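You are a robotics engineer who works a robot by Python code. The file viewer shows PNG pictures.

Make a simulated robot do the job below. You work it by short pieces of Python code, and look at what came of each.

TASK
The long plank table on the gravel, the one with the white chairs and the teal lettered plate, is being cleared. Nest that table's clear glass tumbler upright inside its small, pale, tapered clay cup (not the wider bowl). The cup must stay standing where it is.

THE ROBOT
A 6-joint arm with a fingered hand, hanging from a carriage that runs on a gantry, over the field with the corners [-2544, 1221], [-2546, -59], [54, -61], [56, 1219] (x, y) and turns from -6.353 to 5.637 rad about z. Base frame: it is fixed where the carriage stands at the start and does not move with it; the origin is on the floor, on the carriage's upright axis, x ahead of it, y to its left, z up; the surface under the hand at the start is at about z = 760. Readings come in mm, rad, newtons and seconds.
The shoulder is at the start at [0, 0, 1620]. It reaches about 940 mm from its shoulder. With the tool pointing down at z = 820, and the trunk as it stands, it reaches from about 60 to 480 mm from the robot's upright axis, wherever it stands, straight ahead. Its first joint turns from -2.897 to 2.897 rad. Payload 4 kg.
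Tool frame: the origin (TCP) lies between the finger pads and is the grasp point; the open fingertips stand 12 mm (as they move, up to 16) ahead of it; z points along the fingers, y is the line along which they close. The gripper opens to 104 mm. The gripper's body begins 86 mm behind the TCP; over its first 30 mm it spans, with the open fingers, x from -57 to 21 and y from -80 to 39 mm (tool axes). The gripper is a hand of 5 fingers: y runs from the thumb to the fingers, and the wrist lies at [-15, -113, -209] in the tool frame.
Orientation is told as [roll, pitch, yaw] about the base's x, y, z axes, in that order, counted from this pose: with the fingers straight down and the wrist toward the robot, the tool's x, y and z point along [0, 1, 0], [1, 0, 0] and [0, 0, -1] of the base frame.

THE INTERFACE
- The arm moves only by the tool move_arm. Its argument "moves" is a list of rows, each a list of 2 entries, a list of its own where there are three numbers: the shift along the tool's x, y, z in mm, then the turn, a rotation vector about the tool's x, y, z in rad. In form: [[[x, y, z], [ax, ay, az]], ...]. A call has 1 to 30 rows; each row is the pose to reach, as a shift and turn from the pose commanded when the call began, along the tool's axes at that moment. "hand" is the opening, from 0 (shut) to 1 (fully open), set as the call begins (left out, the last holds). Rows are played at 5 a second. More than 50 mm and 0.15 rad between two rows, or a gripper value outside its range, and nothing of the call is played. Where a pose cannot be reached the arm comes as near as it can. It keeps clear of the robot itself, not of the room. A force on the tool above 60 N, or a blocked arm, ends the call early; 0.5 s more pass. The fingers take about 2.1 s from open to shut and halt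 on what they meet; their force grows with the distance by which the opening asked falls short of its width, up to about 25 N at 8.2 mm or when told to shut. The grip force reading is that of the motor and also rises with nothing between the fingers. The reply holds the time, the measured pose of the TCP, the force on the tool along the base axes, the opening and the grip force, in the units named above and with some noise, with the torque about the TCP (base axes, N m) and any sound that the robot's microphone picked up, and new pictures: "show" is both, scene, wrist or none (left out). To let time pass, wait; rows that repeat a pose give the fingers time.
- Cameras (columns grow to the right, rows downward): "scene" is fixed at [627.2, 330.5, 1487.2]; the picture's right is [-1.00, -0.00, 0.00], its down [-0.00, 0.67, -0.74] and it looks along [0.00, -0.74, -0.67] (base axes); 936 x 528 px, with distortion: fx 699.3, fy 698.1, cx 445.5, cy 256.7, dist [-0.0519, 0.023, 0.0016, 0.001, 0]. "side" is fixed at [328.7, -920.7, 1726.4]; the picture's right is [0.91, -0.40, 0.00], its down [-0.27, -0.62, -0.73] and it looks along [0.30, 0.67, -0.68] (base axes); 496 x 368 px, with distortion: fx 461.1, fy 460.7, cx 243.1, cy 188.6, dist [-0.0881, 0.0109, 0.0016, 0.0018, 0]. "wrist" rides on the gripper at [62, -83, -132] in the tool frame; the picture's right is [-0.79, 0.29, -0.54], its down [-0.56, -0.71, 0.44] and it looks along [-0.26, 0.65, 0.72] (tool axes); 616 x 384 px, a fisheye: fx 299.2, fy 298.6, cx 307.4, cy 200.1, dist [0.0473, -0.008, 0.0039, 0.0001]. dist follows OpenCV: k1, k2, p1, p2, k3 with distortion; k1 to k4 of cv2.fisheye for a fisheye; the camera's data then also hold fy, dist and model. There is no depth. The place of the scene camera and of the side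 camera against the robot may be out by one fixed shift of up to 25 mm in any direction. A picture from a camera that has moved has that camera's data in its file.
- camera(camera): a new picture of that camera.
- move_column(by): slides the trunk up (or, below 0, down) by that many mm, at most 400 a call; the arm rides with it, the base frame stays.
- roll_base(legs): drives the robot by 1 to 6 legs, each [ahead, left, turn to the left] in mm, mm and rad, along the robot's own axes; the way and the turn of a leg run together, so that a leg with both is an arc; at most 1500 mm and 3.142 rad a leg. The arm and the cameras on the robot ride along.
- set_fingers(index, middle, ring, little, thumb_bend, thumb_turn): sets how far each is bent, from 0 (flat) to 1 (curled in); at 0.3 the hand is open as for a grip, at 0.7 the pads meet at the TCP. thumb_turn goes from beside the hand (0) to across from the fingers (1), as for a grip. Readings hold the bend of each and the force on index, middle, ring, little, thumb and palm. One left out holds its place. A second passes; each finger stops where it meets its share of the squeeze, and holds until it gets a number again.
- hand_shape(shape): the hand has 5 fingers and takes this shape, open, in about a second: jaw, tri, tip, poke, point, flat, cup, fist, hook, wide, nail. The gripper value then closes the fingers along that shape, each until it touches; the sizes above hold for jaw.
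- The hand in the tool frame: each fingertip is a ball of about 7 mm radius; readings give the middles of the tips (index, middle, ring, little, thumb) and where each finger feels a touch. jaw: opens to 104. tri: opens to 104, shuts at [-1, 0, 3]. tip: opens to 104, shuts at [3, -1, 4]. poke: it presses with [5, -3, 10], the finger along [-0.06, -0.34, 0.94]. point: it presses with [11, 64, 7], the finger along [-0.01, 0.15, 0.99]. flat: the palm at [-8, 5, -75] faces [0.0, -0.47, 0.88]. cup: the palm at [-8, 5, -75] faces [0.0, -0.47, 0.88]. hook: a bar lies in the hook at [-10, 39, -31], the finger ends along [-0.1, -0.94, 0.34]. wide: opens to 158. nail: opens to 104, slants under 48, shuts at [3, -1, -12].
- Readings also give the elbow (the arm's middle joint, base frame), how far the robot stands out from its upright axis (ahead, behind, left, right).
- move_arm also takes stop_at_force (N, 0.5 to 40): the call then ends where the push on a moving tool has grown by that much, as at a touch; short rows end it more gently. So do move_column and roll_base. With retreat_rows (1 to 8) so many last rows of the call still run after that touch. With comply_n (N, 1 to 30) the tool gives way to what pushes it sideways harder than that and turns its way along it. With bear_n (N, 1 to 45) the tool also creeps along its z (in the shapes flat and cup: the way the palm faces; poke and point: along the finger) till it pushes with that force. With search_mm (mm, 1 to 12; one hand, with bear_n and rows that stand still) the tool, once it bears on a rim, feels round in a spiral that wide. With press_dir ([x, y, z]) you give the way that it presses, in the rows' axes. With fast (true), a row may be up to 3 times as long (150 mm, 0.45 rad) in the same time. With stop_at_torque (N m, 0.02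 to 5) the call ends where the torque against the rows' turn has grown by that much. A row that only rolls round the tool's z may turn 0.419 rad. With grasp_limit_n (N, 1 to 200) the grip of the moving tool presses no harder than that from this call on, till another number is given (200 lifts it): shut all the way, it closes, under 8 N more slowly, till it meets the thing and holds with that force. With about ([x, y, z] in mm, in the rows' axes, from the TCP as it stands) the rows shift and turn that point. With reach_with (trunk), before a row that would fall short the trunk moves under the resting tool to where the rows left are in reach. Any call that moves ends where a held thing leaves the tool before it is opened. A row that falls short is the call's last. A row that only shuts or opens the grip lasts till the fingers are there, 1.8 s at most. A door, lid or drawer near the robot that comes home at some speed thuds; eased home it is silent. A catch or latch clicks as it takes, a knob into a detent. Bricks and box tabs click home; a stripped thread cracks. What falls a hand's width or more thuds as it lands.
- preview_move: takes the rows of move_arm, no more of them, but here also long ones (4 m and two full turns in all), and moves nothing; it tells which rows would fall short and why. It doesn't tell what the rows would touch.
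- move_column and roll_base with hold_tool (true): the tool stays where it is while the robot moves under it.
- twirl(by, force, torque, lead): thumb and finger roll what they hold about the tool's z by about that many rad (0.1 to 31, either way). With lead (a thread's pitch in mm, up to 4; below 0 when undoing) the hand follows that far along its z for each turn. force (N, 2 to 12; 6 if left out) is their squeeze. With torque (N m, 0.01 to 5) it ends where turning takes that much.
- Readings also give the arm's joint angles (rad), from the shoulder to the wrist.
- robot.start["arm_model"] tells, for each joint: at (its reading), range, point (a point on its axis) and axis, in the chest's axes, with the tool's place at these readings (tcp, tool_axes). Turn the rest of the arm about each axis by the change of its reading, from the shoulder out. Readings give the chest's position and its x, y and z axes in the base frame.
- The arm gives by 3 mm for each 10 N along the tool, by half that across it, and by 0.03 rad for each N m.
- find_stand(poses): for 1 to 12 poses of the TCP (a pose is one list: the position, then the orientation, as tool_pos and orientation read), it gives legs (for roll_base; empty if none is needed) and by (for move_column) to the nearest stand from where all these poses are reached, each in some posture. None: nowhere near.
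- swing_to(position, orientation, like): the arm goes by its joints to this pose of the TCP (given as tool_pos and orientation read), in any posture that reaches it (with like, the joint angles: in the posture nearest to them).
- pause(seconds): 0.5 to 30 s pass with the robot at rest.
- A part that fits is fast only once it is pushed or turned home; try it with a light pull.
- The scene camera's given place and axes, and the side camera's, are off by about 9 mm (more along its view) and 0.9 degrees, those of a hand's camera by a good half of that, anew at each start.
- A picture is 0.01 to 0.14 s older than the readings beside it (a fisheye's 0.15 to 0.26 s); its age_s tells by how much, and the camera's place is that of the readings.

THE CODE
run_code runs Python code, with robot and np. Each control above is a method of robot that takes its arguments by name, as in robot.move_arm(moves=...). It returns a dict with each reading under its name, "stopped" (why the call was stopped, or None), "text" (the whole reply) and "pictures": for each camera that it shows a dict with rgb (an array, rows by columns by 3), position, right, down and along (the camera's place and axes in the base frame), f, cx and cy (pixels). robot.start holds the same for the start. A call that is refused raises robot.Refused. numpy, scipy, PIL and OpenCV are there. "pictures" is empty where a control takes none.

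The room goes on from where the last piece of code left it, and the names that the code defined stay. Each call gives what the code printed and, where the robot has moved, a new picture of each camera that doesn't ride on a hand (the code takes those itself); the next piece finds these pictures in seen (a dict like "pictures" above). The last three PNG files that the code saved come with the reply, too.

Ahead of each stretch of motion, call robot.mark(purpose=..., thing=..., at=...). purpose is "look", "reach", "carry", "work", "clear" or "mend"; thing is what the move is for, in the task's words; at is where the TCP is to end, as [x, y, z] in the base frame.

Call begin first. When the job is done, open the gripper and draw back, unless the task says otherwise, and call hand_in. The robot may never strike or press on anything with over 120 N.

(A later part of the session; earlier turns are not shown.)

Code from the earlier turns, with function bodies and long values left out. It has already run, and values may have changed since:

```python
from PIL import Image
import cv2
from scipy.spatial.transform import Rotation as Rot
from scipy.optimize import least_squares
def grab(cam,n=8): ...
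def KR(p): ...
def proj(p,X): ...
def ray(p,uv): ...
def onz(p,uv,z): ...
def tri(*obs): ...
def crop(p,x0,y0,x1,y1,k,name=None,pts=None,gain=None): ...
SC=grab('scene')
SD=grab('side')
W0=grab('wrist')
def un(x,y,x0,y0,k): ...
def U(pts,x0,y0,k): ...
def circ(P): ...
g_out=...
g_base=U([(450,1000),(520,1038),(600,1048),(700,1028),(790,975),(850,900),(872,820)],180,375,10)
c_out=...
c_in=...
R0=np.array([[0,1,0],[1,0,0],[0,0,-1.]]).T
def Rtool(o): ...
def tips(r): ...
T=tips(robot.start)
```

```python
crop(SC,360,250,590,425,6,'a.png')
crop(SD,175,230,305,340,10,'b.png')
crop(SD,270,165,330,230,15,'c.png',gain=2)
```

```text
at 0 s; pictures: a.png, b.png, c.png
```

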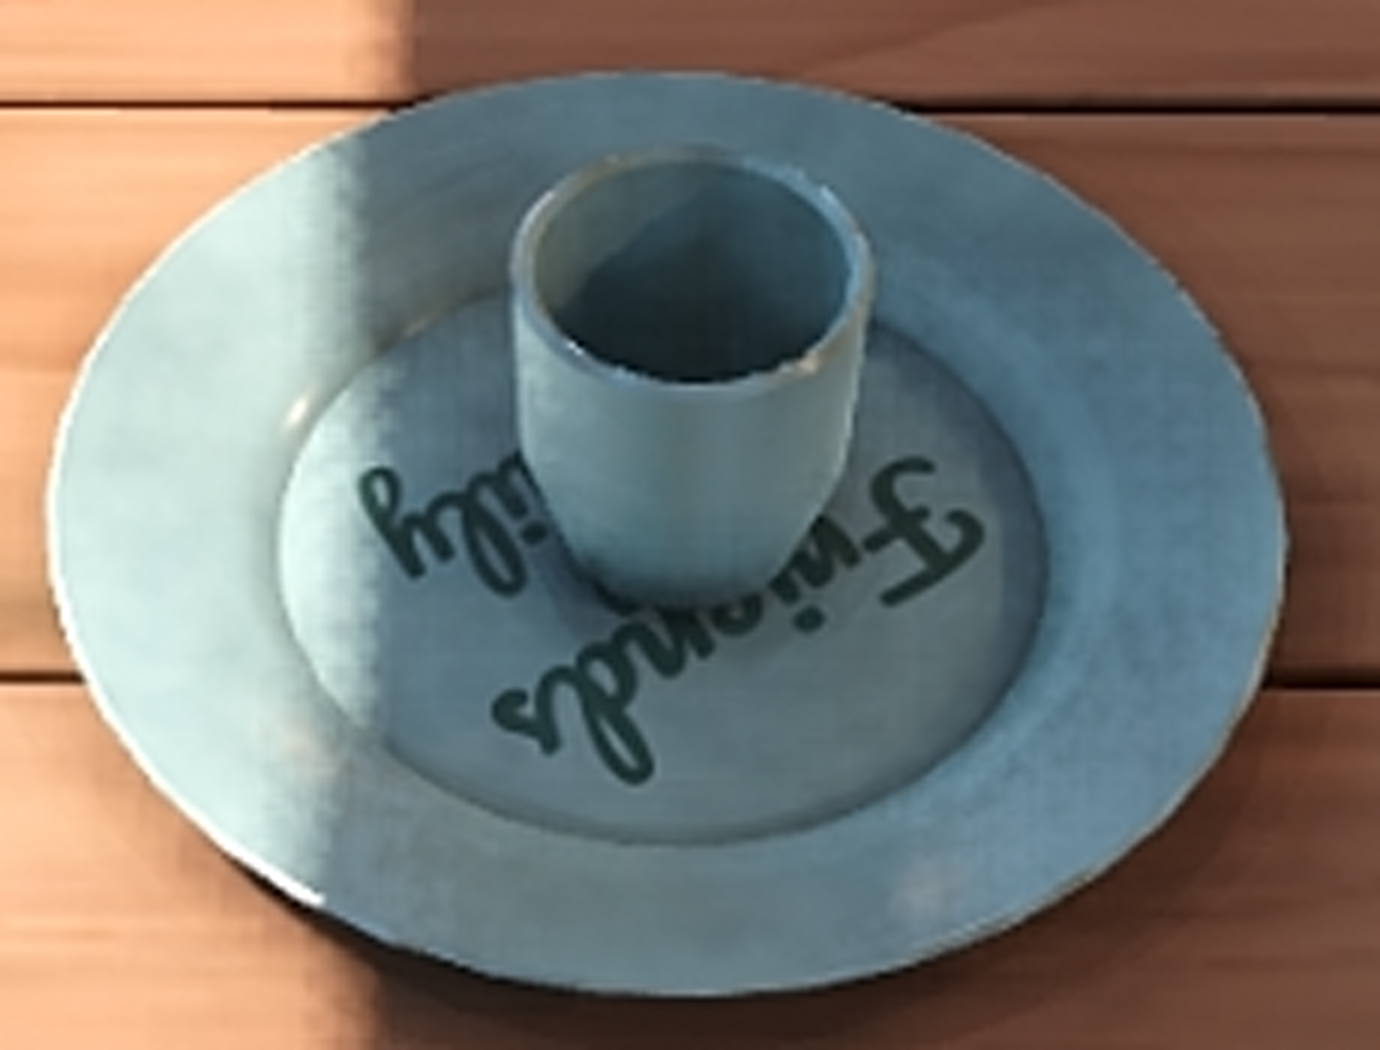

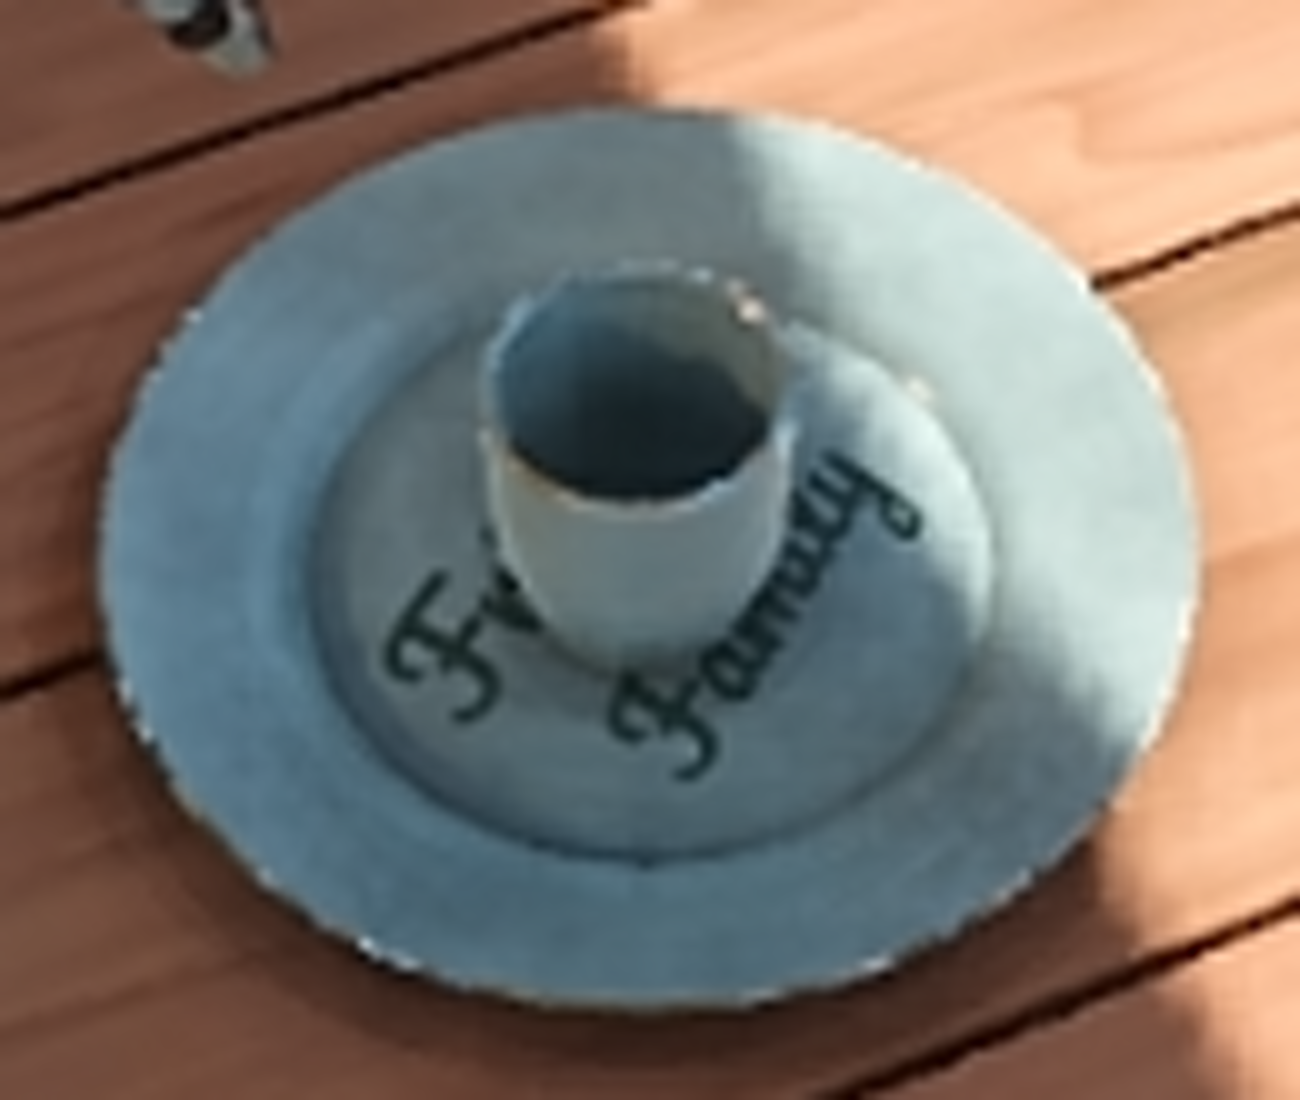

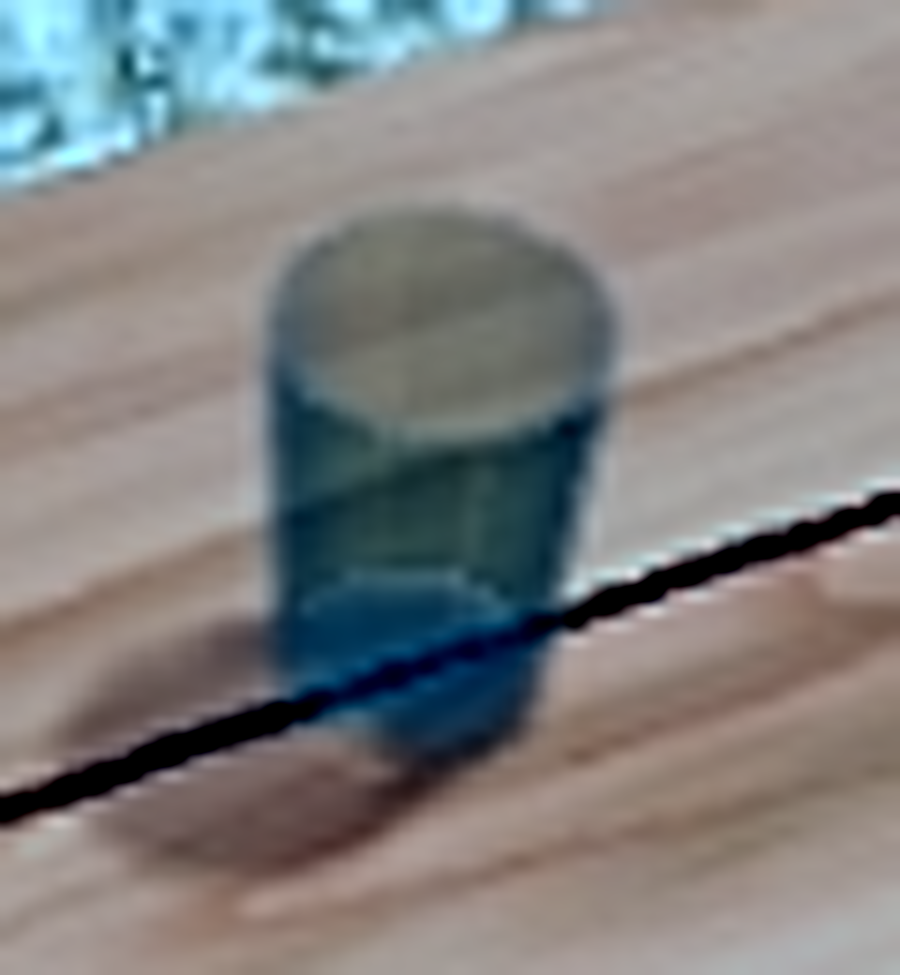

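```python
def gap(p,y,xs,z=760,w=6):
    # dark line points near the projected line y
    g=p['rgb'].mean(2); out=[]
    from scipy.ndimage import map_coordinates
    for x in xs:
        a,b=proj(p,[[x,y,z],[x+5,y,z]]); t=(b-a)/np.linalg.norm(b-a); n=np.array([-t[1],t[0]])
        if not(8<a[0]<g.shape[1]-8 and 8<a[1]<g.shape[0]-8): continue
        s=np.arange(-w,w+.01,.25)
        prof=np.mean([map_coordinates(g,[a[1]+s*n[1]+k*t[1],a[0]+s*n[0]+k*t[0]],order=1) for k in range(-3,4)],0)
        i=prof.argmin(); 
        if i<8 or i>len(s)-9: continue
        bg=min(prof[max(i-12,0)],prof[min(i+12,len(s)-1)])
        if prof[i]>0.72*bg or bg<70: continue
        wgt=np.clip(bg-0.3*(bg-prof[i])-prof,0,None); wgt[np.abs(s-s[i])>2.5]=0
        out.append(a+n*(wgt@s)/wgt.sum())
    return np.array(out)
ys=[onz(SC,[300,v],760)[0,1] for v in (458,362,267,195,144)]; print(ys)
LY=ys[:4]
lines={}
for nm,p in (('SC',SC),('SD',SD),('W0',W0)):
    allp=[]
    for i,y in enumerate(LY):
        pts=gap(p,y,np.arange(100,1500,50),w=9); lines[nm,i]=pts; allp+=list(pts); print(nm,i,len(pts))
    im=crop(p,0,0,p['rgb'].shape[1],p['rgb'].shape[0],2)
    for u in allp: cv2.circle(im,(int(u[0]*2+.5),int(u[1]*2+.5)),3,(0,255,0),-1)
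    Image.fromarray(im).save(nm+'.png')
```

```text
[np.float64(-121.87344680638716), np.float64(-267.9004691659437), np.float64(-455.1010730712245), np.float64(-639.1183657973856), np.float64(-801.3129300112164)]
SC 0 14
SC 1 10
SC 2 20
SC 3 27
SD 0 23
SD 1 15
SD 2 15
SD 3 0
W0 0 16
W0 1 5
W0 2 0
W0 3 0
at 0 s; pictures: SC.png, SD.png, W0.png
```

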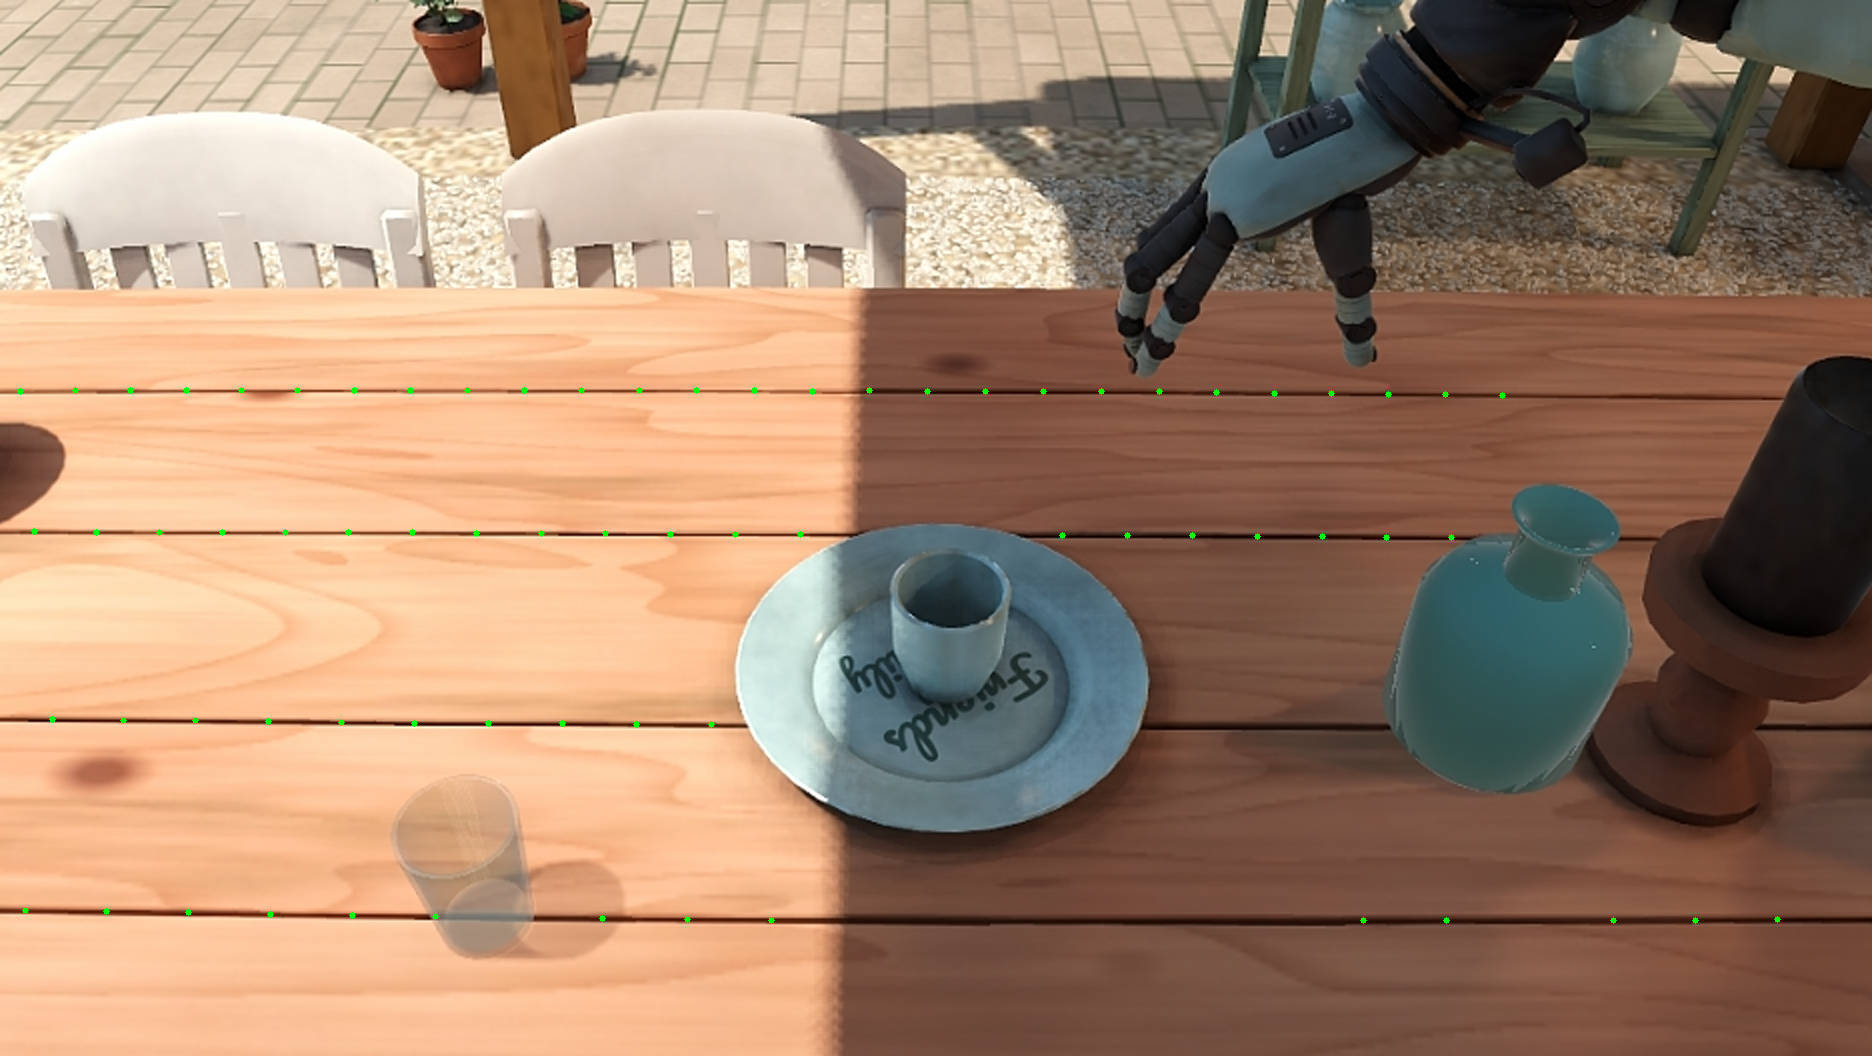

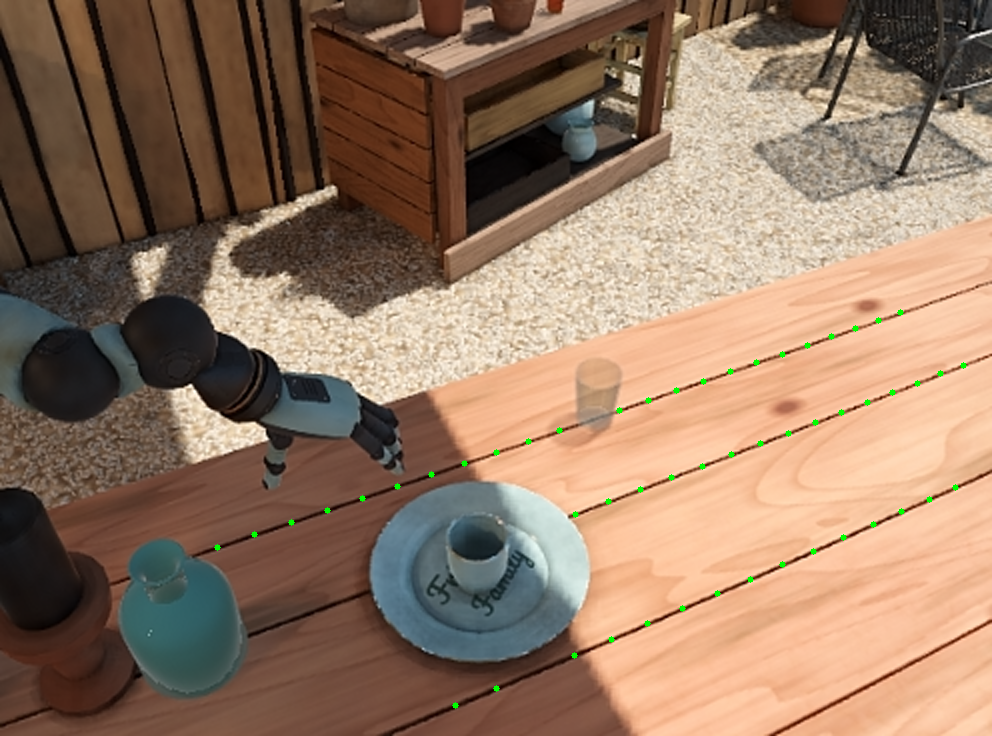

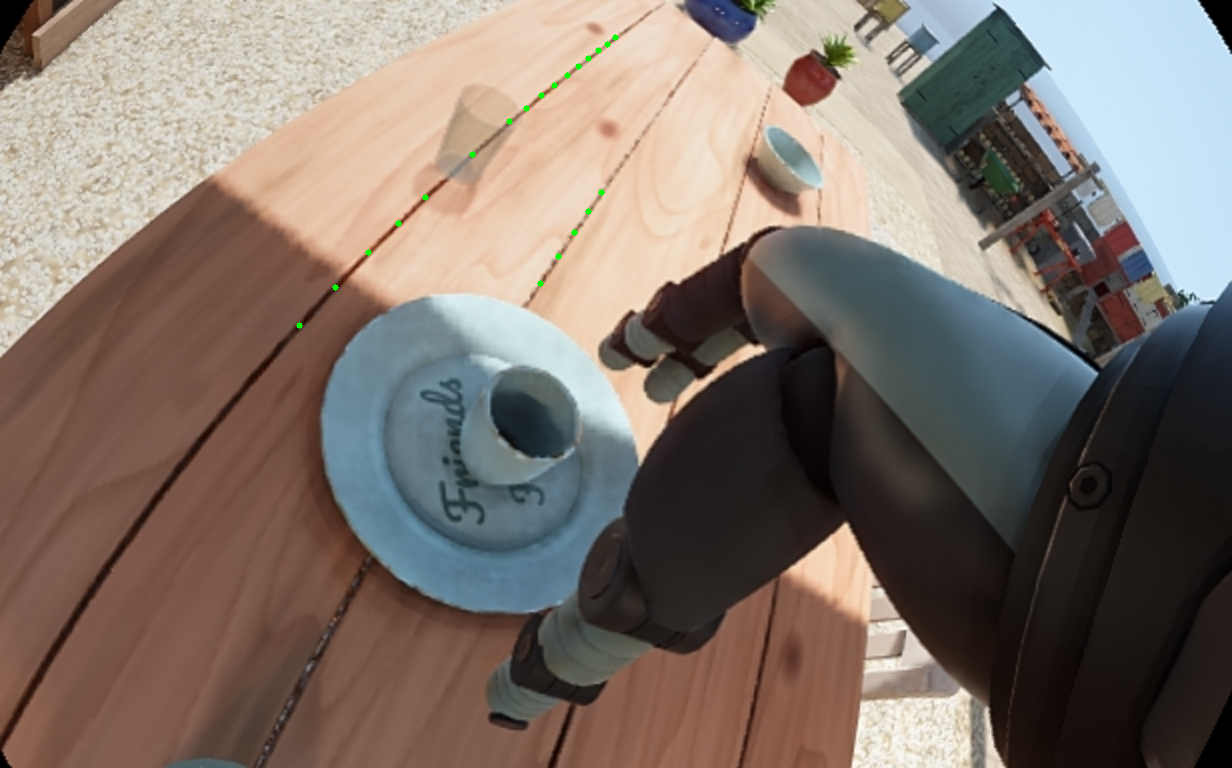

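```python
CAM={'SC':SC,'SD':SD,'W0':W0}
lines['W0',0]=np.vstack([lines['W0',0],U([(200,440),(100,578),(20,715)],0,0,2)])
lines['W0',1]=np.vstack([lines['W0',1],U([(350,594),(300,685),(268,750)],0,0,2)])
lines['W0',2]=U([(562,745),(728,232),(745,170)],0,0,2)
lines['W0',3]=U([(772,615),(760,690),(750,750)],0,0,2)
lines['SD',3]=U([(800,722),(900,669),(980,626)],0,0,2)
circles={ # name: init(x,y,z,r), obs
 'grim':([861,-113,857,34],{'SC':g_out,'SD':U([(435,200),(340,225),(280,285),(268,335),(300,395),(370,435),(440,445),(530,430),(600,385),(620,330),(590,265),(520,215)],270,165,15),
     'W0':U([(460,142),(395,160),(360,215),(385,285),(450,345),(530,390),(600,405),(705,285),(650,218),(560,165)],200,30,12)}),
 'cout':([591,-302,852,39],{'SC':c_out,'SD':U([(640,260),(540,285),(485,345),(480,420),(540,490),(640,518),(740,488),(795,410),(780,325),(720,275)],175,230,10)}),
 'cin':([591,-302,852,34],{'SC':c_in,'SD':U([(497,385),(515,445),(570,485),(640,500),(715,482),(765,435),(778,375),(735,300),(640,277),(540,305)],175,230,10),
     'W0':U([(573,425),(580,480),(610,535),(660,575),(720,593),(780,585),(820,545),(833,480),(805,395),(745,340),(675,320),(610,345)],150,130,6)}),
 'plate':([593,-300,780,140],{'SC':U([(665,70),(450,97),(250,190),(110,330),(47,520),(110,720),(260,870),(460,970),(690,997),(930,950),(1150,820),(1270,650),(1286,540),(1240,370),(1100,212),(900,105)],360,250,6),
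     'SD':U([(660,104),(450,140),(250,260),(135,400),(99,560),(150,740),(300,900),(480,985),(660,1008),(880,965),(1070,845),(1175,680),(1200,540),(1150,370),(1000,215),(830,128)],175,230,10),
     'W0':U([(480,100),(330,125),(200,205),(100,325),(62,490),(90,670),(180,850),(330,980),(480,1045),(640,1062),(1010,590),(960,410),(850,270),(680,145)],150,130,6)}),
 'gbase':([861,-113,760,27],{'SC':g_base,'W0':U([(222,640),(330,725),(410,750),(460,735)],200,30,12)}),
}
points={
 'Ftop':{'SC':un(886,600,360,250,6),'SD':un(447,575,175,230,10),'W0':un(430,665,150,130,6)},
 'Fbot':{'SC':un(930,465,360,250,6),'SD':un(458,716,175,230,10),'W0':un(538,790,150,130,6)},
 'idot':{'SC':un(808,622,360,250,6),'W0':un(437,603,150,130,6)},
 'dtop':{'SC':un(638,781,360,250,6),'W0':un(366,405,150,130,6)},
 'F2':{'SD':un(680,776,175,230,10),'W0':un(718,732,150,130,6)},
 'knot1':{'SC':un(98,771,0,0,2),'SD':un(786,407,0,0,2),'W0':un(608,128,0,0,2)},
 'knot2':{'SD':un(867,305,0,0,2),'W0':un(594,29,0,0,2)},
 'knot3':{'SC':un(954,363,0,0,2),'W0':un(792,655,0,0,2)},
 'bottle':{'SC':un(428,399,676,160,4),'SD':un(394,757,0,130,5)},
}
known=[('SC',T[0],un(232,652,540,90,7)),('SC',T[4],un(972,612,540,90,7)),('SD',T[4],un(262,612,110,180,10)),
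       ('W0',T[0],un(352,186,220,130,4)),('W0',T[1],un(447,247,220,130,4)),('W0',T[4],un(143,872,220,130,4))]
def corr(p,v):
    q=dict(p); K,R=KR(p); q['position']=p['position']+v[:3]@R; R2=Rot.from_rotvec(v[3:]).as_matrix().T@R
    q['right'],q['down'],q['along']=R2; return q
def circ_res(p,uv,c):
    P=onz(p,uv,c[2]); d=P[:,:2]-c[:2]; Q=np.c_[c[:2]+d/np.linalg.norm(d,axis=1)[:,None]*c[3],np.full(len(P),c[2])]
    tt=np.c_[-d[:,1],d[:,0],0*d[:,0]]/np.linalg.norm(d,axis=1)[:,None]
    a=proj(p,Q); t=proj(p,Q+tt*.5)-a; t/=np.linalg.norm(t,axis=1)[:,None]
    e=uv-a; return e[:,0]*t[:,1]-e[:,1]*t[:,0]
def line_res(p,uv,y,ang,z):
    P=onz(p,uv,z); Q=P.copy(); Q[:,1]=y+ang*(P[:,0]-600); a=proj(p,Q); t=proj(p,Q+[1,ang,0])-a; t/=np.linalg.norm(t,axis=1)[:,None]
    e=uv-a; return e[:,0]*t[:,1]-e[:,1]*t[:,0]
x0={'SC':np.zeros(6),'SD':np.zeros(6),'W0':np.zeros(6),'shift':np.zeros(3),'tab':np.array([760,0]+LY)}
for k,(i,o) in circles.items(): x0[k]=np.array(i,float)
for k,o in points.items(): x0[k]=tri(*[(CAM[c],uv) for c,uv in o.items()])[0]
def pack(d): return np.concatenate([d[k] for k in d])
def unpack(v,d):
    o={};i=0
    for k in d: o[k]=v[i:i+len(d[k])]; i+=len(d[k])
    return o
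def res(v,show=False):
    x=unpack(v,x0); C={k:corr(CAM[k],x[k]) for k in CAM}; out={}
    for k in ('SC','SD'): C[k]['position']=C[k]['position']+x['shift']; out['pr'+k]=x[k]/[5,5,8,.01,.01,.01]
    out['prW']=x['W0']/[4,4,5,.006,.006,.006]; out['sh']=x['shift']/10; out['tz']=[(x['tab'][0]-760)/5]
    for (c,i),uv in lines.items():
        if len(uv): out['l',c,i]=line_res(C[c],uv,x['tab'][2+i],x['tab'][1],x['tab'][0]-1.5)/1.0
    for k,(i,o) in circles.items():
        for c,uv in o.items(): out[k,c]=circ_res(C[c],uv,x[k])/.6
    out['gb']=np.r_[(x['gbase'][:2]-x['grim'][:2])/.5,(x['gbase'][2]-x['tab'][0]-1)/1]
    out['cc']=(x['cin'][:3]-x['cout'][:3])/.5
    for k,o in points.items():
        for c,uv in o.items(): out[k,c]=(proj(C[c],x[k])[0]-uv)/.8
        if 'knot' in k: out[k]=[(x[k][2]-x['tab'][0])/.5]
    for j,(c,X,uv) in enumerate(known): out['k',j,c]=(proj(C[c],X)[0]-uv)/(1.5 if c=='W0' else .8)
    if show:
        for k,r in out.items(): print(k,np.round(r,1) if len(r)<7 else round(float(np.sqrt(np.mean(np.square(r)))),2))
        return x,C
    return np.concatenate([np.ravel(r) for r in out.values()])
sol=least_squares(res,pack(x0),x_scale='jac',loss='soft_l1')
X,C=res(sol.x,True)
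sd_=unpack(np.sqrt(np.diag(np.linalg.inv(sol.jac.T@sol.jac))),x0)
np.set_printoptions(suppress=True,linewidth=160)
for k in X: print(k,X[k].round(3),sd_[k].round(2))
print('candle',tri((C['SC'],un(1020,155,676,160,4)),(C['SD'],un(10,640,0,130,5))), onz(C['SC'],un(655,868,676,160,4),770))
```

```text
prSC [-0.   1.1  0.7  0.3 -0.2 -0.3]
prSD [ 0.1 -0.4 -1.1  0.   0.5  1.1]
prW [ 2.4  1.2 -1.2 -0.4 -1.1 -0.4]
sh [ 0.2  0.2 -0.5]
tz [0.]
('l', 'SC', 0) 0.13
('l', 'SC', 1) 0.13
('l', 'SC', 2) 0.12
('l', 'SC', 3) 0.12
('l', 'SD', 0) 0.08
('l', 'SD', 1) 0.09
('l', 'SD', 2) 0.05
('l', 'SD', 3) [-0.5 -0.   0.3]
('l', 'W0', 0) 0.45
('l', 'W0', 1) 0.38
('l', 'W0', 2) [-0.5  0.   0.6]
('l', 'W0', 3) [ 0.8 -0.2 -1.5]
('grim', 'SC') 0.5
('grim', 'SD') 0.57
('grim', 'W0') 0.55
('cout', 'SC') 0.29
('cout', 'SD') 0.22
('cin', 'SC') 0.43
('cin', 'SD') 0.31
('cin', 'W0') 1.06
('plate', 'SC') 1.03
('plate', 'SD') 0.55
('plate', 'W0') 1.06
('gbase', 'SC') 0.41
('gbase', 'W0') [ 1.8  2.1  0.2 -0.1]
gb [0.3 0.7 0.1]
cc [ 0.2 -0.2  0.4]
('Ftop', 'SC') [-0.4 -0.1]
('Ftop', 'SD') [-0.3 -0.2]
('Ftop', 'W0') [-0.2  0.3]
('Fbot', 'SC') [0.2 0.3]
('Fbot', 'SD') [ 0.  -0.2]
('Fbot', 'W0') [0.4 0. ]
('idot', 'SC') [0.1 0.1]
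('idot', 'W0') [ 0.2 -0.1]
('dtop', 'SC') [0. 0.]
('dtop', 'W0') [ 0. -0.]
('F2', 'SD') [ 0.1 -0.1]
('F2', 'W0') [-0.   0.1]
('knot1', 'SC') [0.2 0.6]
('knot1', 'SD') [ 0.7 -0.3]
('knot1', 'W0') [0.4 0.3]
knot1 [0.1]
('knot2', 'SD') [-0.   0.3]
('knot2', 'W0') [ 0.1 -0.4]
knot2 [-0.]
('knot3', 'SC') [0.2 1. ]
('knot3', 'W0') [ 1.3 -0.1]
knot3 [0.]
('bottle', 'SC') [-0.1  0. ]
('bottle', 'SD') [-0.3 -0. ]
('k', 0, 'SC') [-0.4  0.6]
('k', 1, 'SC') [1.3 0. ]
('k', 2, 'SD') [-0.1  0.1]
('k', 3, 'W0') [ 0.2 -0.2]
('k', 4, 'W0') [-0.2 -0. ]
('k', 5, 'W0') [1.1 0.1]
SC [-0.243  5.388  5.952  0.003 -0.002 -0.003] [4.22 6.45 6.66 0.   0.   0.  ]
SD [ 0.458 -1.961 -8.408  0.     0.005  0.011] [4.34 4.79 8.32 0.   0.   0.  ]
W0 [ 9.611  4.828 -5.831 -0.002 -0.007 -0.002] [1.   0.88 1.4  0.   0.   0.  ]
shift [ 1.973  1.996 -4.882] [4.16 5.6  6.16]
tab [ 760.178    0.003 -115.303 -261.031 -447.011 -628.517] [2.31 0.   1.66 1.31 1.82 2.89]
grim [ 867.938 -113.704  850.415   33.865] [3.16 2.3  1.81 0.32]
cout [ 596.347 -301.077  845.821   38.557] [1.29 1.2  1.64 0.35]
cin [ 596.463 -301.182  846.033   33.848] [1.28 1.16 1.63 0.3 ]
plate [ 600.471 -296.538  783.299  135.978] [1.36 1.28 2.08 0.92]
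gbase [ 868.074 -113.355  761.295   27.701] [3.19 2.35 2.46 0.62]
Ftop [ 552.22  -278.466  765.556] [1.37 1.48 2.62]
Fbot [ 539.309 -318.265  765.607] [1.3  1.53 2.64]
idot [ 569.196 -272.258  764.891] [1.45 1.66 2.83]
dtop [ 607.295 -228.716  764.063] [1.64 1.7  2.77]
F2 [ 582.335 -355.242  763.263] [2.1  1.75 3.57]
knot1 [1144.533 -215.197  760.24 ] [5.35 3.33 2.37]
knot2 [1427.724  -73.954  760.173] [8.15 5.2  2.36]
knot3 [ 581.921 -665.497  760.186] [2.37 4.14 2.36]
bottle [ 246.888 -262.662  943.338] [1.7  1.76 1.64]
candle (array([ 131.99972213, -239.27458277, 1050.91683542]), [2.5, 2.5]) [[ 127.53995196 -231.04706521  770.        ]]
at 0 s; pictures: none, as the robot has not moved
```

```python
am=robot.start['arm_model']; AT=np.array(am['at']); PT=np.array(am['point']); AX=np.array(am['axis']); RG=np.array(am['range'])
TCP0=np.array(am['tcp']); TA=np.array(am['tool_axes']).T
def fk(q):
    R=np.eye(3); t=np.zeros(3); pts=[]
    for i in range(7):
        pts.append(R@PT[i]+t)
        if i==2: continue
        Ri=Rot.from_rotvec(AX[i]/np.linalg.norm(AX[i])*(q[i]-AT[i])).as_matrix()
        t=t+R@(PT[i]-Ri@PT[i]); R=R@Ri
    return R@TCP0+t,R@TA,np.array(pts)
IDX=[0,1,3,4,5,6]
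def ik(P,R,chest,q0):
    def f(v):
        q=np.zeros(7); q[IDX]=v; p,r,_=fk(q)
        return np.r_[p+chest-P,200*Rot.from_matrix(r@R.T).as_rotvec()]
    v0=np.clip(np.array(q0)[IDX],RG[IDX,0]+1e-3,RG[IDX,1]-1e-3)
    s=least_squares(f,v0,bounds=(RG[IDX,0],RG[IDX,1])); q=np.zeros(7); q[IDX]=s.x
    return q,np.linalg.norm(s.fun)
def Rg(yaw,pitch,roll):
    # yaw about z; pitch: fingers' side up; roll about the closing line, >0: index side down
    return Rot.from_euler('z',yaw).as_matrix()@Rot.from_euler('y',-pitch).as_matrix()@Rot.from_euler('x',-roll).as_matrix()@R0
print(Rg(0,0.1,0.4).round(2))
G=np.array([868,-113.6,840.])
for pitch in (0,0.1,0.15,0.2,0.3):
  for roll in (-0.5,-0.3,0,0.3,0.4,0.5,0.6):
    R=Rg(0,pitch,roll); w=R@(TA.T@(PT[5]-TCP0)); h=np.hypot(*w[:2]); az=np.arctan2(-w[1],-w[0])
    D=np.hypot(G[0]-55,G[1]-0)-h
    print(pitch,roll,'h',h.round(),'up',w[2].round(),'yaw',round(np.arctan2(G[1],G[0]-55)-az,2),'shoulder z',np.round(G[2]+w[2]+np.sqrt(max(690**2-D**2,0))),D.round())
# cup profile
cc=X['cout'][:2]
for nm,pts in (('SC',U([(207,450),(213,560),(218,640),(250,720),(290,800),(330,858),(790,470),(775,580),(762,660),(720,750),(660,840)],425,260,10)),):
    p=C[nm]
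    for uv in pts:
        d=ray(p,uv)[0]; t=((cc-p['position'][:2])@d[:2])/(d[:2]@d[:2]); Q=p['position']+t*d
        print(nm,Q[2].round(1),np.linalg.norm(Q[:2]-cc).round(1))
def ring(c,z,r,n=60): a=np.linspace(0,2*np.pi,n); return np.c_[c[0]+r*np.cos(a),c[1]+r*np.sin(a),np.full(n,z)]
prof=[(846,38.5),(825,38),(805,36.5),(790,33),(778,28),(766,21)]
crop(C['SC'],425,260,525,365,10,'a.png',pts=proj(C['SC'],np.vstack([ring(cc,z,r,120) for z,r in prof])))
crop(C['W0'],215,170,305,260,10,'b.png',pts=proj(C['W0'],np.vstack([ring(cc,z,r,120) for z,r in prof])))
```

```text
[[ 0.04  1.    0.09]
 [ 0.92  0.   -0.39]
 [-0.39  0.1  -0.92]]
0 -0.5 h 160.0 up 176.0 yaw -0.92 shoulder z 1216.0 660.0
0 -0.3 h 137.0 up 195.0 yaw -0.73 shoulder z 1125.0 684.0
0 0 h 115.0 up 209.0 yaw -0.27 shoulder z 1049.0 706.0
0 0.3 h 123.0 up 204.0 yaw 0.26 shoulder z 1044.0 698.0
0 0.4 h 132.0 up 199.0 yaw 0.4 shoulder z 1080.0 689.0
0 0.5 h 143.0 up 191.0 yaw 0.52 shoulder z 1160.0 678.0
0 0.6 h 155.0 up 181.0 yaw 0.61 shoulder z 1202.0 666.0
0.1 -0.5 h 173.0 up 164.0 yaw -0.85 shoulder z 1241.0 648.0
0.1 -0.3 h 153.0 up 183.0 yaw -0.66 shoulder z 1196.0 668.0
0.1 0 h 135.0 up 197.0 yaw -0.25 shoulder z 1109.0 686.0
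0.1 0.3 h 142.0 up 192.0 yaw 0.2 shoulder z 1153.0 679.0
0.1 0.4 h 149.0 up 186.0 yaw 0.33 shoulder z 1183.0 672.0
0.1 0.5 h 158.0 up 178.0 yaw 0.44 shoulder z 1211.0 663.0
0.1 0.6 h 168.0 up 169.0 yaw 0.54 shoulder z 1233.0 653.0
0.15 -0.5 h 179.0 up 157.0 yaw -0.82 shoulder z 1251.0 642.0
0.15 -0.3 h 161.0 up 176.0 yaw -0.63 shoulder z 1217.0 660.0
0.15 0 h 144.0 up 190.0 yaw -0.24 shoulder z 1165.0 677.0
0.15 0.3 h 150.0 up 185.0 yaw 0.18 shoulder z 1188.0 670.0
0.15 0.4 h 157.0 up 179.0 yaw 0.31 shoulder z 1208.0 664.0
0.15 0.5 h 166.0 up 172.0 yaw 0.42 shoulder z 1228.0 655.0
0.15 0.6 h 175.0 up 162.0 yaw 0.51 shoulder z 1245.0 646.0
0.2 -0.5 h 185.0 up 150.0 yaw -0.8 shoulder z 1258.0 636.0
0.2 -0.3 h 168.0 up 169.0 yaw -0.61 shoulder z 1233.0 653.0
0.2 0 h 154.0 up 182.0 yaw -0.24 shoulder z 1198.0 667.0
0.2 0.3 h 159.0 up 178.0 yaw 0.16 shoulder z 1213.0 662.0
0.2 0.4 h 165.0 up 172.0 yaw 0.28 shoulder z 1227.0 656.0
0.2 0.5 h 173.0 up 164.0 yaw 0.39 shoulder z 1241.0 648.0
0.2 0.6 h 181.0 up 155.0 yaw 0.48 shoulder z 1254.0 640.0
0.3 -0.5 h 197.0 up 135.0 yaw -0.75 shoulder z 1269.0 624.0
0.3 -0.3 h 183.0 up 153.0 yaw -0.57 shoulder z 1256.0 638.0
0.3 0 h 171.0 up 166.0 yaw -0.23 shoulder z 1238.0 650.0
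0.3 0.3 h 175.0 up 162.0 yaw 0.14 shoulder z 1245.0 646.0
0.3 0.4 h 180.0 up 156.0 yaw 0.25 shoulder z 1252.0 641.0
0.3 0.5 h 186.0 up 149.0 yaw 0.35 shoulder z 1260.0 634.0
0.3 0.6 h 193.0 up 139.0 yaw 0.44 shoulder z 1267.0 627.0
SC 827.2 37.9
SC 806.6 37.1
SC 791.1 36.4
SC 775.2 32.1
SC 758.9 26.6
SC 746.8 21.0
SC 828.1 37.3
SC 807.4 36.5
SC 791.9 35.7
SC 773.3 31.0
SC 753.9 23.8
at 0 s; pictures: a.png, b.png
```

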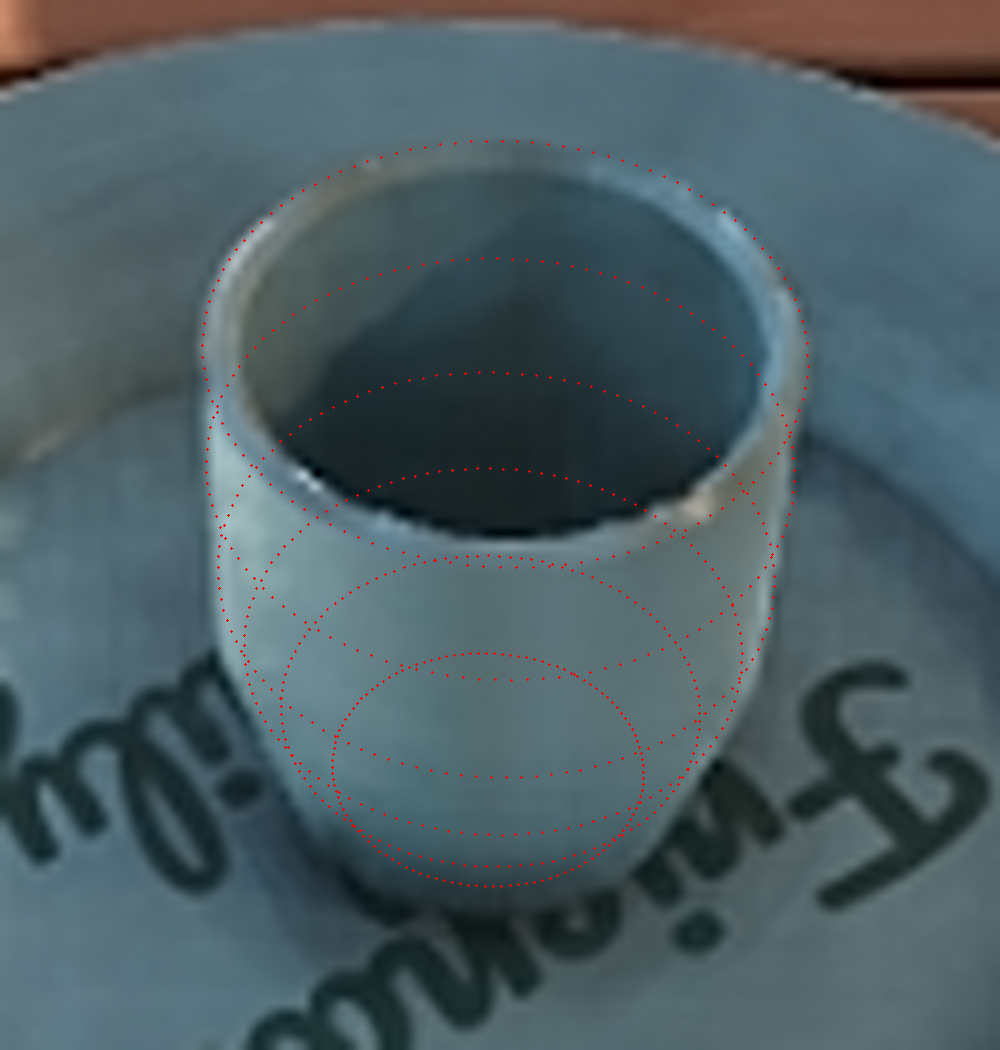

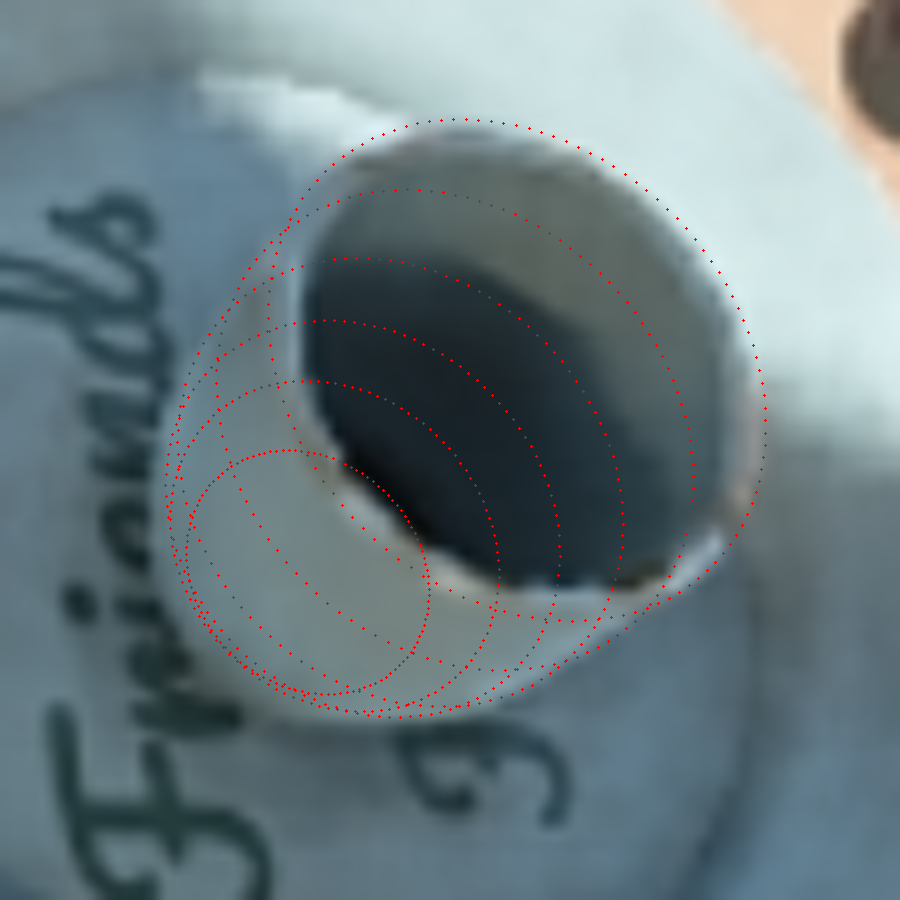

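```python
OBS=[('candle',(131,-238),42,1052),('holder',(131,-236),80,935),('neck',(247,-263),30,944),('body',(247,-263),66,905),('unseen',(10,-235),70,1100)]
def clear(q,chest):
    p,R,pts=fk(q); pts=pts+chest
    segs=[(pts[1],pts[1],105),(pts[1],pts[3],72),(pts[3],pts[4],62),(pts[4],pts[5],55),(pts[5],pts[6],50)]
    best=(1e9,)
    for j,(a,b,r) in enumerate(segs):
        S=a+(b-a)*np.linspace(0,1,25)[:,None]
        for n,c,ro,top in OBS:
            dh=np.maximum(np.hypot(*(S[:,:2]-c).T)-ro,0); dz=np.maximum(S[:,2]-top,0); d=(np.hypot(dh,dz)-r).min()
            if d<best[0]: best=(round(d),n,j)
    return best,pts[3].round(),round(np.linalg.norm(pts[5]-pts[1]))
PITCH,ROLL=0.1,0.45
def show(n,P,R,ch,q0):
    q,e=ik(np.array(P,float),R,np.array(ch,float),q0); print(n,q.round(2),round(e,1),clear(q,np.array(ch,float))); return q
RG_=Rg(0.42,PITCH,ROLL); print(Rot.from_matrix(RG_@R0.T).as_euler('xyz'))
q=show('mid',[735,-150,1030],RG_,[54,-40,1621],AT)
for z in (1500,1400,1300,1221): q=show('mid',[735,-150,1030],RG_,[54,-40,z],q)
q=show('pre',[860,-115,910],RG_,[54,-40,1221],q)
qg=show('grasp',[868,-114,841],RG_,[54,-40,1221],q)
for z in (1350,1400,1450):
  for yaw in (0.2,0,-0.2,-0.4):
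    q=show(f'cup {z} {yaw} hi',[596,-301,950],Rg(yaw,PITCH,ROLL),[54,-40,z],[.3,.5,0,1.3,0,-.5,0])
    q=show(f'cup {z} {yaw} lo',[596,-301,868],Rg(yaw,PITCH,ROLL),[54,-40,z],q)
o=list(Rot.from_matrix(RG_@R0.T).as_euler('xyz'))
print(robot.find_stand(poses=[[868,-114,841]+o])['text'])
```

```text
[-0.45 -0.1   0.42]
mid [ 0.19  0.55  0.    0.79 -0.11 -0.49 -0.64] 0.0 ((247, 'candle', 1), array([ 279.,  -84., 1321.]), 674)
mid [ 0.2   0.5   0.    1.27 -0.17 -0.91 -0.57] 0.0 ((139, 'candle', 1), array([ 262.,  -82., 1188.]), 609)
mid [ 0.22  0.57  0.    1.47 -0.32 -1.17 -0.43] 0.0 ((103, 'candle', 1), array([ 281.,  -91., 1103.]), 568)
mid [ 0.29  0.75  0.    1.52 -0.9  -1.35  0.12] 0.0 ((86, 'candle', 1), array([ 326., -121., 1051.]), 544)
mid [ 0.32  0.99  0.    1.42 -1.47 -1.38  0.69] 5.8 ((73, 'unseen', 0), array([ 371., -144., 1044.]), 538)
pre [ 0.09  0.98  0.    0.85 -0.05 -0.98 -0.59] 0.0 ((73, 'unseen', 0), array([ 386.,  -71., 1044.]), 669)
grasp [ 0.09  1.02  0.    0.57 -0.03 -0.73 -0.61] 0.0 ((73, 'unseen', 0), array([ 392.,  -70., 1055.]), 693)
cup 1350 0.2 hi [ 0.6   0.35  0.    1.75 -0.7  -1.19 -0.16] 0.0 ((6, 'candle', 1), array([ 190., -133., 1010.]), 499)
cup 1350 0.2 lo [ 0.55  0.26  0.    1.6  -0.38 -0.99 -0.47] 0.0 ((8, 'holder', 1), array([ 167., -110.,  996.]), 540)
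cup 1350 0 hi [ 0.38  0.31  0.    1.78  0.22 -1.23 -0.75] 0.0 ((28, 'holder', 1), array([ 194.,  -96., 1004.]), 499)
cup 1350 0 lo [ 0.4   0.25  0.    1.61  0.11 -1.   -0.65] 0.0 ((21, 'holder', 1), array([172., -90., 995.]), 540)
cup 1350 -0.2 hi [ 0.22  0.4   0.    1.7   0.92 -1.14 -1.17] 0.0 ((62, 'holder', 1), array([ 229.,  -79., 1018.]), 505)
cup 1350 -0.2 lo [ 0.26  0.29  0.    1.56  0.56 -0.96 -0.81] 0.0 ((40, 'holder', 1), array([ 193.,  -78., 1001.]), 546)
cup 1350 -0.4 hi [ 0.14  0.49  0.    1.58  1.24 -1.   -1.25] 0.0 ((88, 'candle', 1), array([ 261.,  -69., 1035.]), 519)
cup 1350 -0.4 lo [ 0.17  0.37  0.    1.45  0.9  -0.89 -0.87] 0.0 ((65, 'holder', 1), array([ 224.,  -69., 1014.]), 558)
cup 1400 0.2 hi [ 0.57  0.28  0.    1.67 -0.47 -1.07 -0.39] 0.0 ((15, 'candle', 1), array([ 173., -116., 1050.]), 523)
cup 1400 0.2 lo [ 0.54  0.24  0.    1.47 -0.3  -0.85 -0.56] 0.0 ((23, 'candle', 1), array([ 162., -105., 1044.]), 569)
cup 1400 0 hi [ 0.4   0.26  0.    1.69  0.13 -1.09 -0.67] 0.0 ((39, 'candle', 1), array([ 178.,  -92., 1047.]), 522)
cup 1400 0 lo [ 0.41  0.23  0.    1.48  0.08 -0.85 -0.63] 0.0 ((40, 'candle', 1), array([ 167.,  -89., 1043.]), 569)
cup 1400 -0.2 hi [ 0.25  0.32  0.    1.63  0.67 -1.04 -0.91] 0.0 ((62, 'candle', 1), array([ 203.,  -78., 1055.]), 529)
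cup 1400 -0.2 lo [ 0.28  0.27  0.    1.43  0.45 -0.83 -0.68] 0.0 ((55, 'candle', 1), array([ 185.,  -78., 1048.]), 575)
cup 1400 -0.4 hi [ 0.16  0.41  0.    1.51  1.02 -0.94 -1.  ] 0.0 ((86, 'candle', 1), array([ 235.,  -68., 1070.]), 542)
cup 1400 -0.4 lo [ 0.18  0.35  0.    1.32  0.75 -0.79 -0.7 ] 0.0 ((74, 'candle', 1), array([ 214.,  -70., 1059.]), 586)
cup 1450 0.2 hi [ 0.55  0.25  0.    1.55 -0.35 -0.94 -0.51] 0.0 ((30, 'candle', 1), array([ 164., -107., 1095.]), 550)
cup 1450 0.2 lo [ 0.53  0.25  0.    1.3  -0.25 -0.69 -0.62] 0.0 ((32, 'candle', 1), array([ 165., -105., 1095.]), 601)
cup 1450 0 hi [ 0.4   0.24  0.    1.57  0.1  -0.95 -0.64] 0.0 ((47, 'candle', 1), array([ 169.,  -89., 1094.]), 550)
cup 1450 0 lo [ 0.41  0.24  0.    1.31  0.07 -0.7  -0.61] 0.0 ((47, 'candle', 1), array([ 169.,  -90., 1094.]), 601)
cup 1450 -0.2 hi [ 0.27  0.28  0.    1.52  0.51 -0.92 -0.76] 0.0 ((65, 'candle', 1), array([ 189.,  -77., 1099.]), 556)
cup 1450 -0.2 lo [ 0.29  0.27  0.    1.26  0.38 -0.68 -0.59] 0.0 ((62, 'candle', 1), array([ 186.,  -80., 1098.]), 606)
cup 1450 -0.4 hi [ 0.17  0.36  0.    1.41  0.84 -0.86 -0.8 ] 0.0 ((88, 'candle', 1), array([ 219.,  -69., 1112.]), 568)
cup 1450 -0.4 lo [ 0.2   0.35  0.    1.15  0.65 -0.66 -0.55] 0.0 ((83, 'candle', 1), array([ 214.,  -72., 1110.]), 618)
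legs: None
by: None
at 0 s; pictures: scene, side
```

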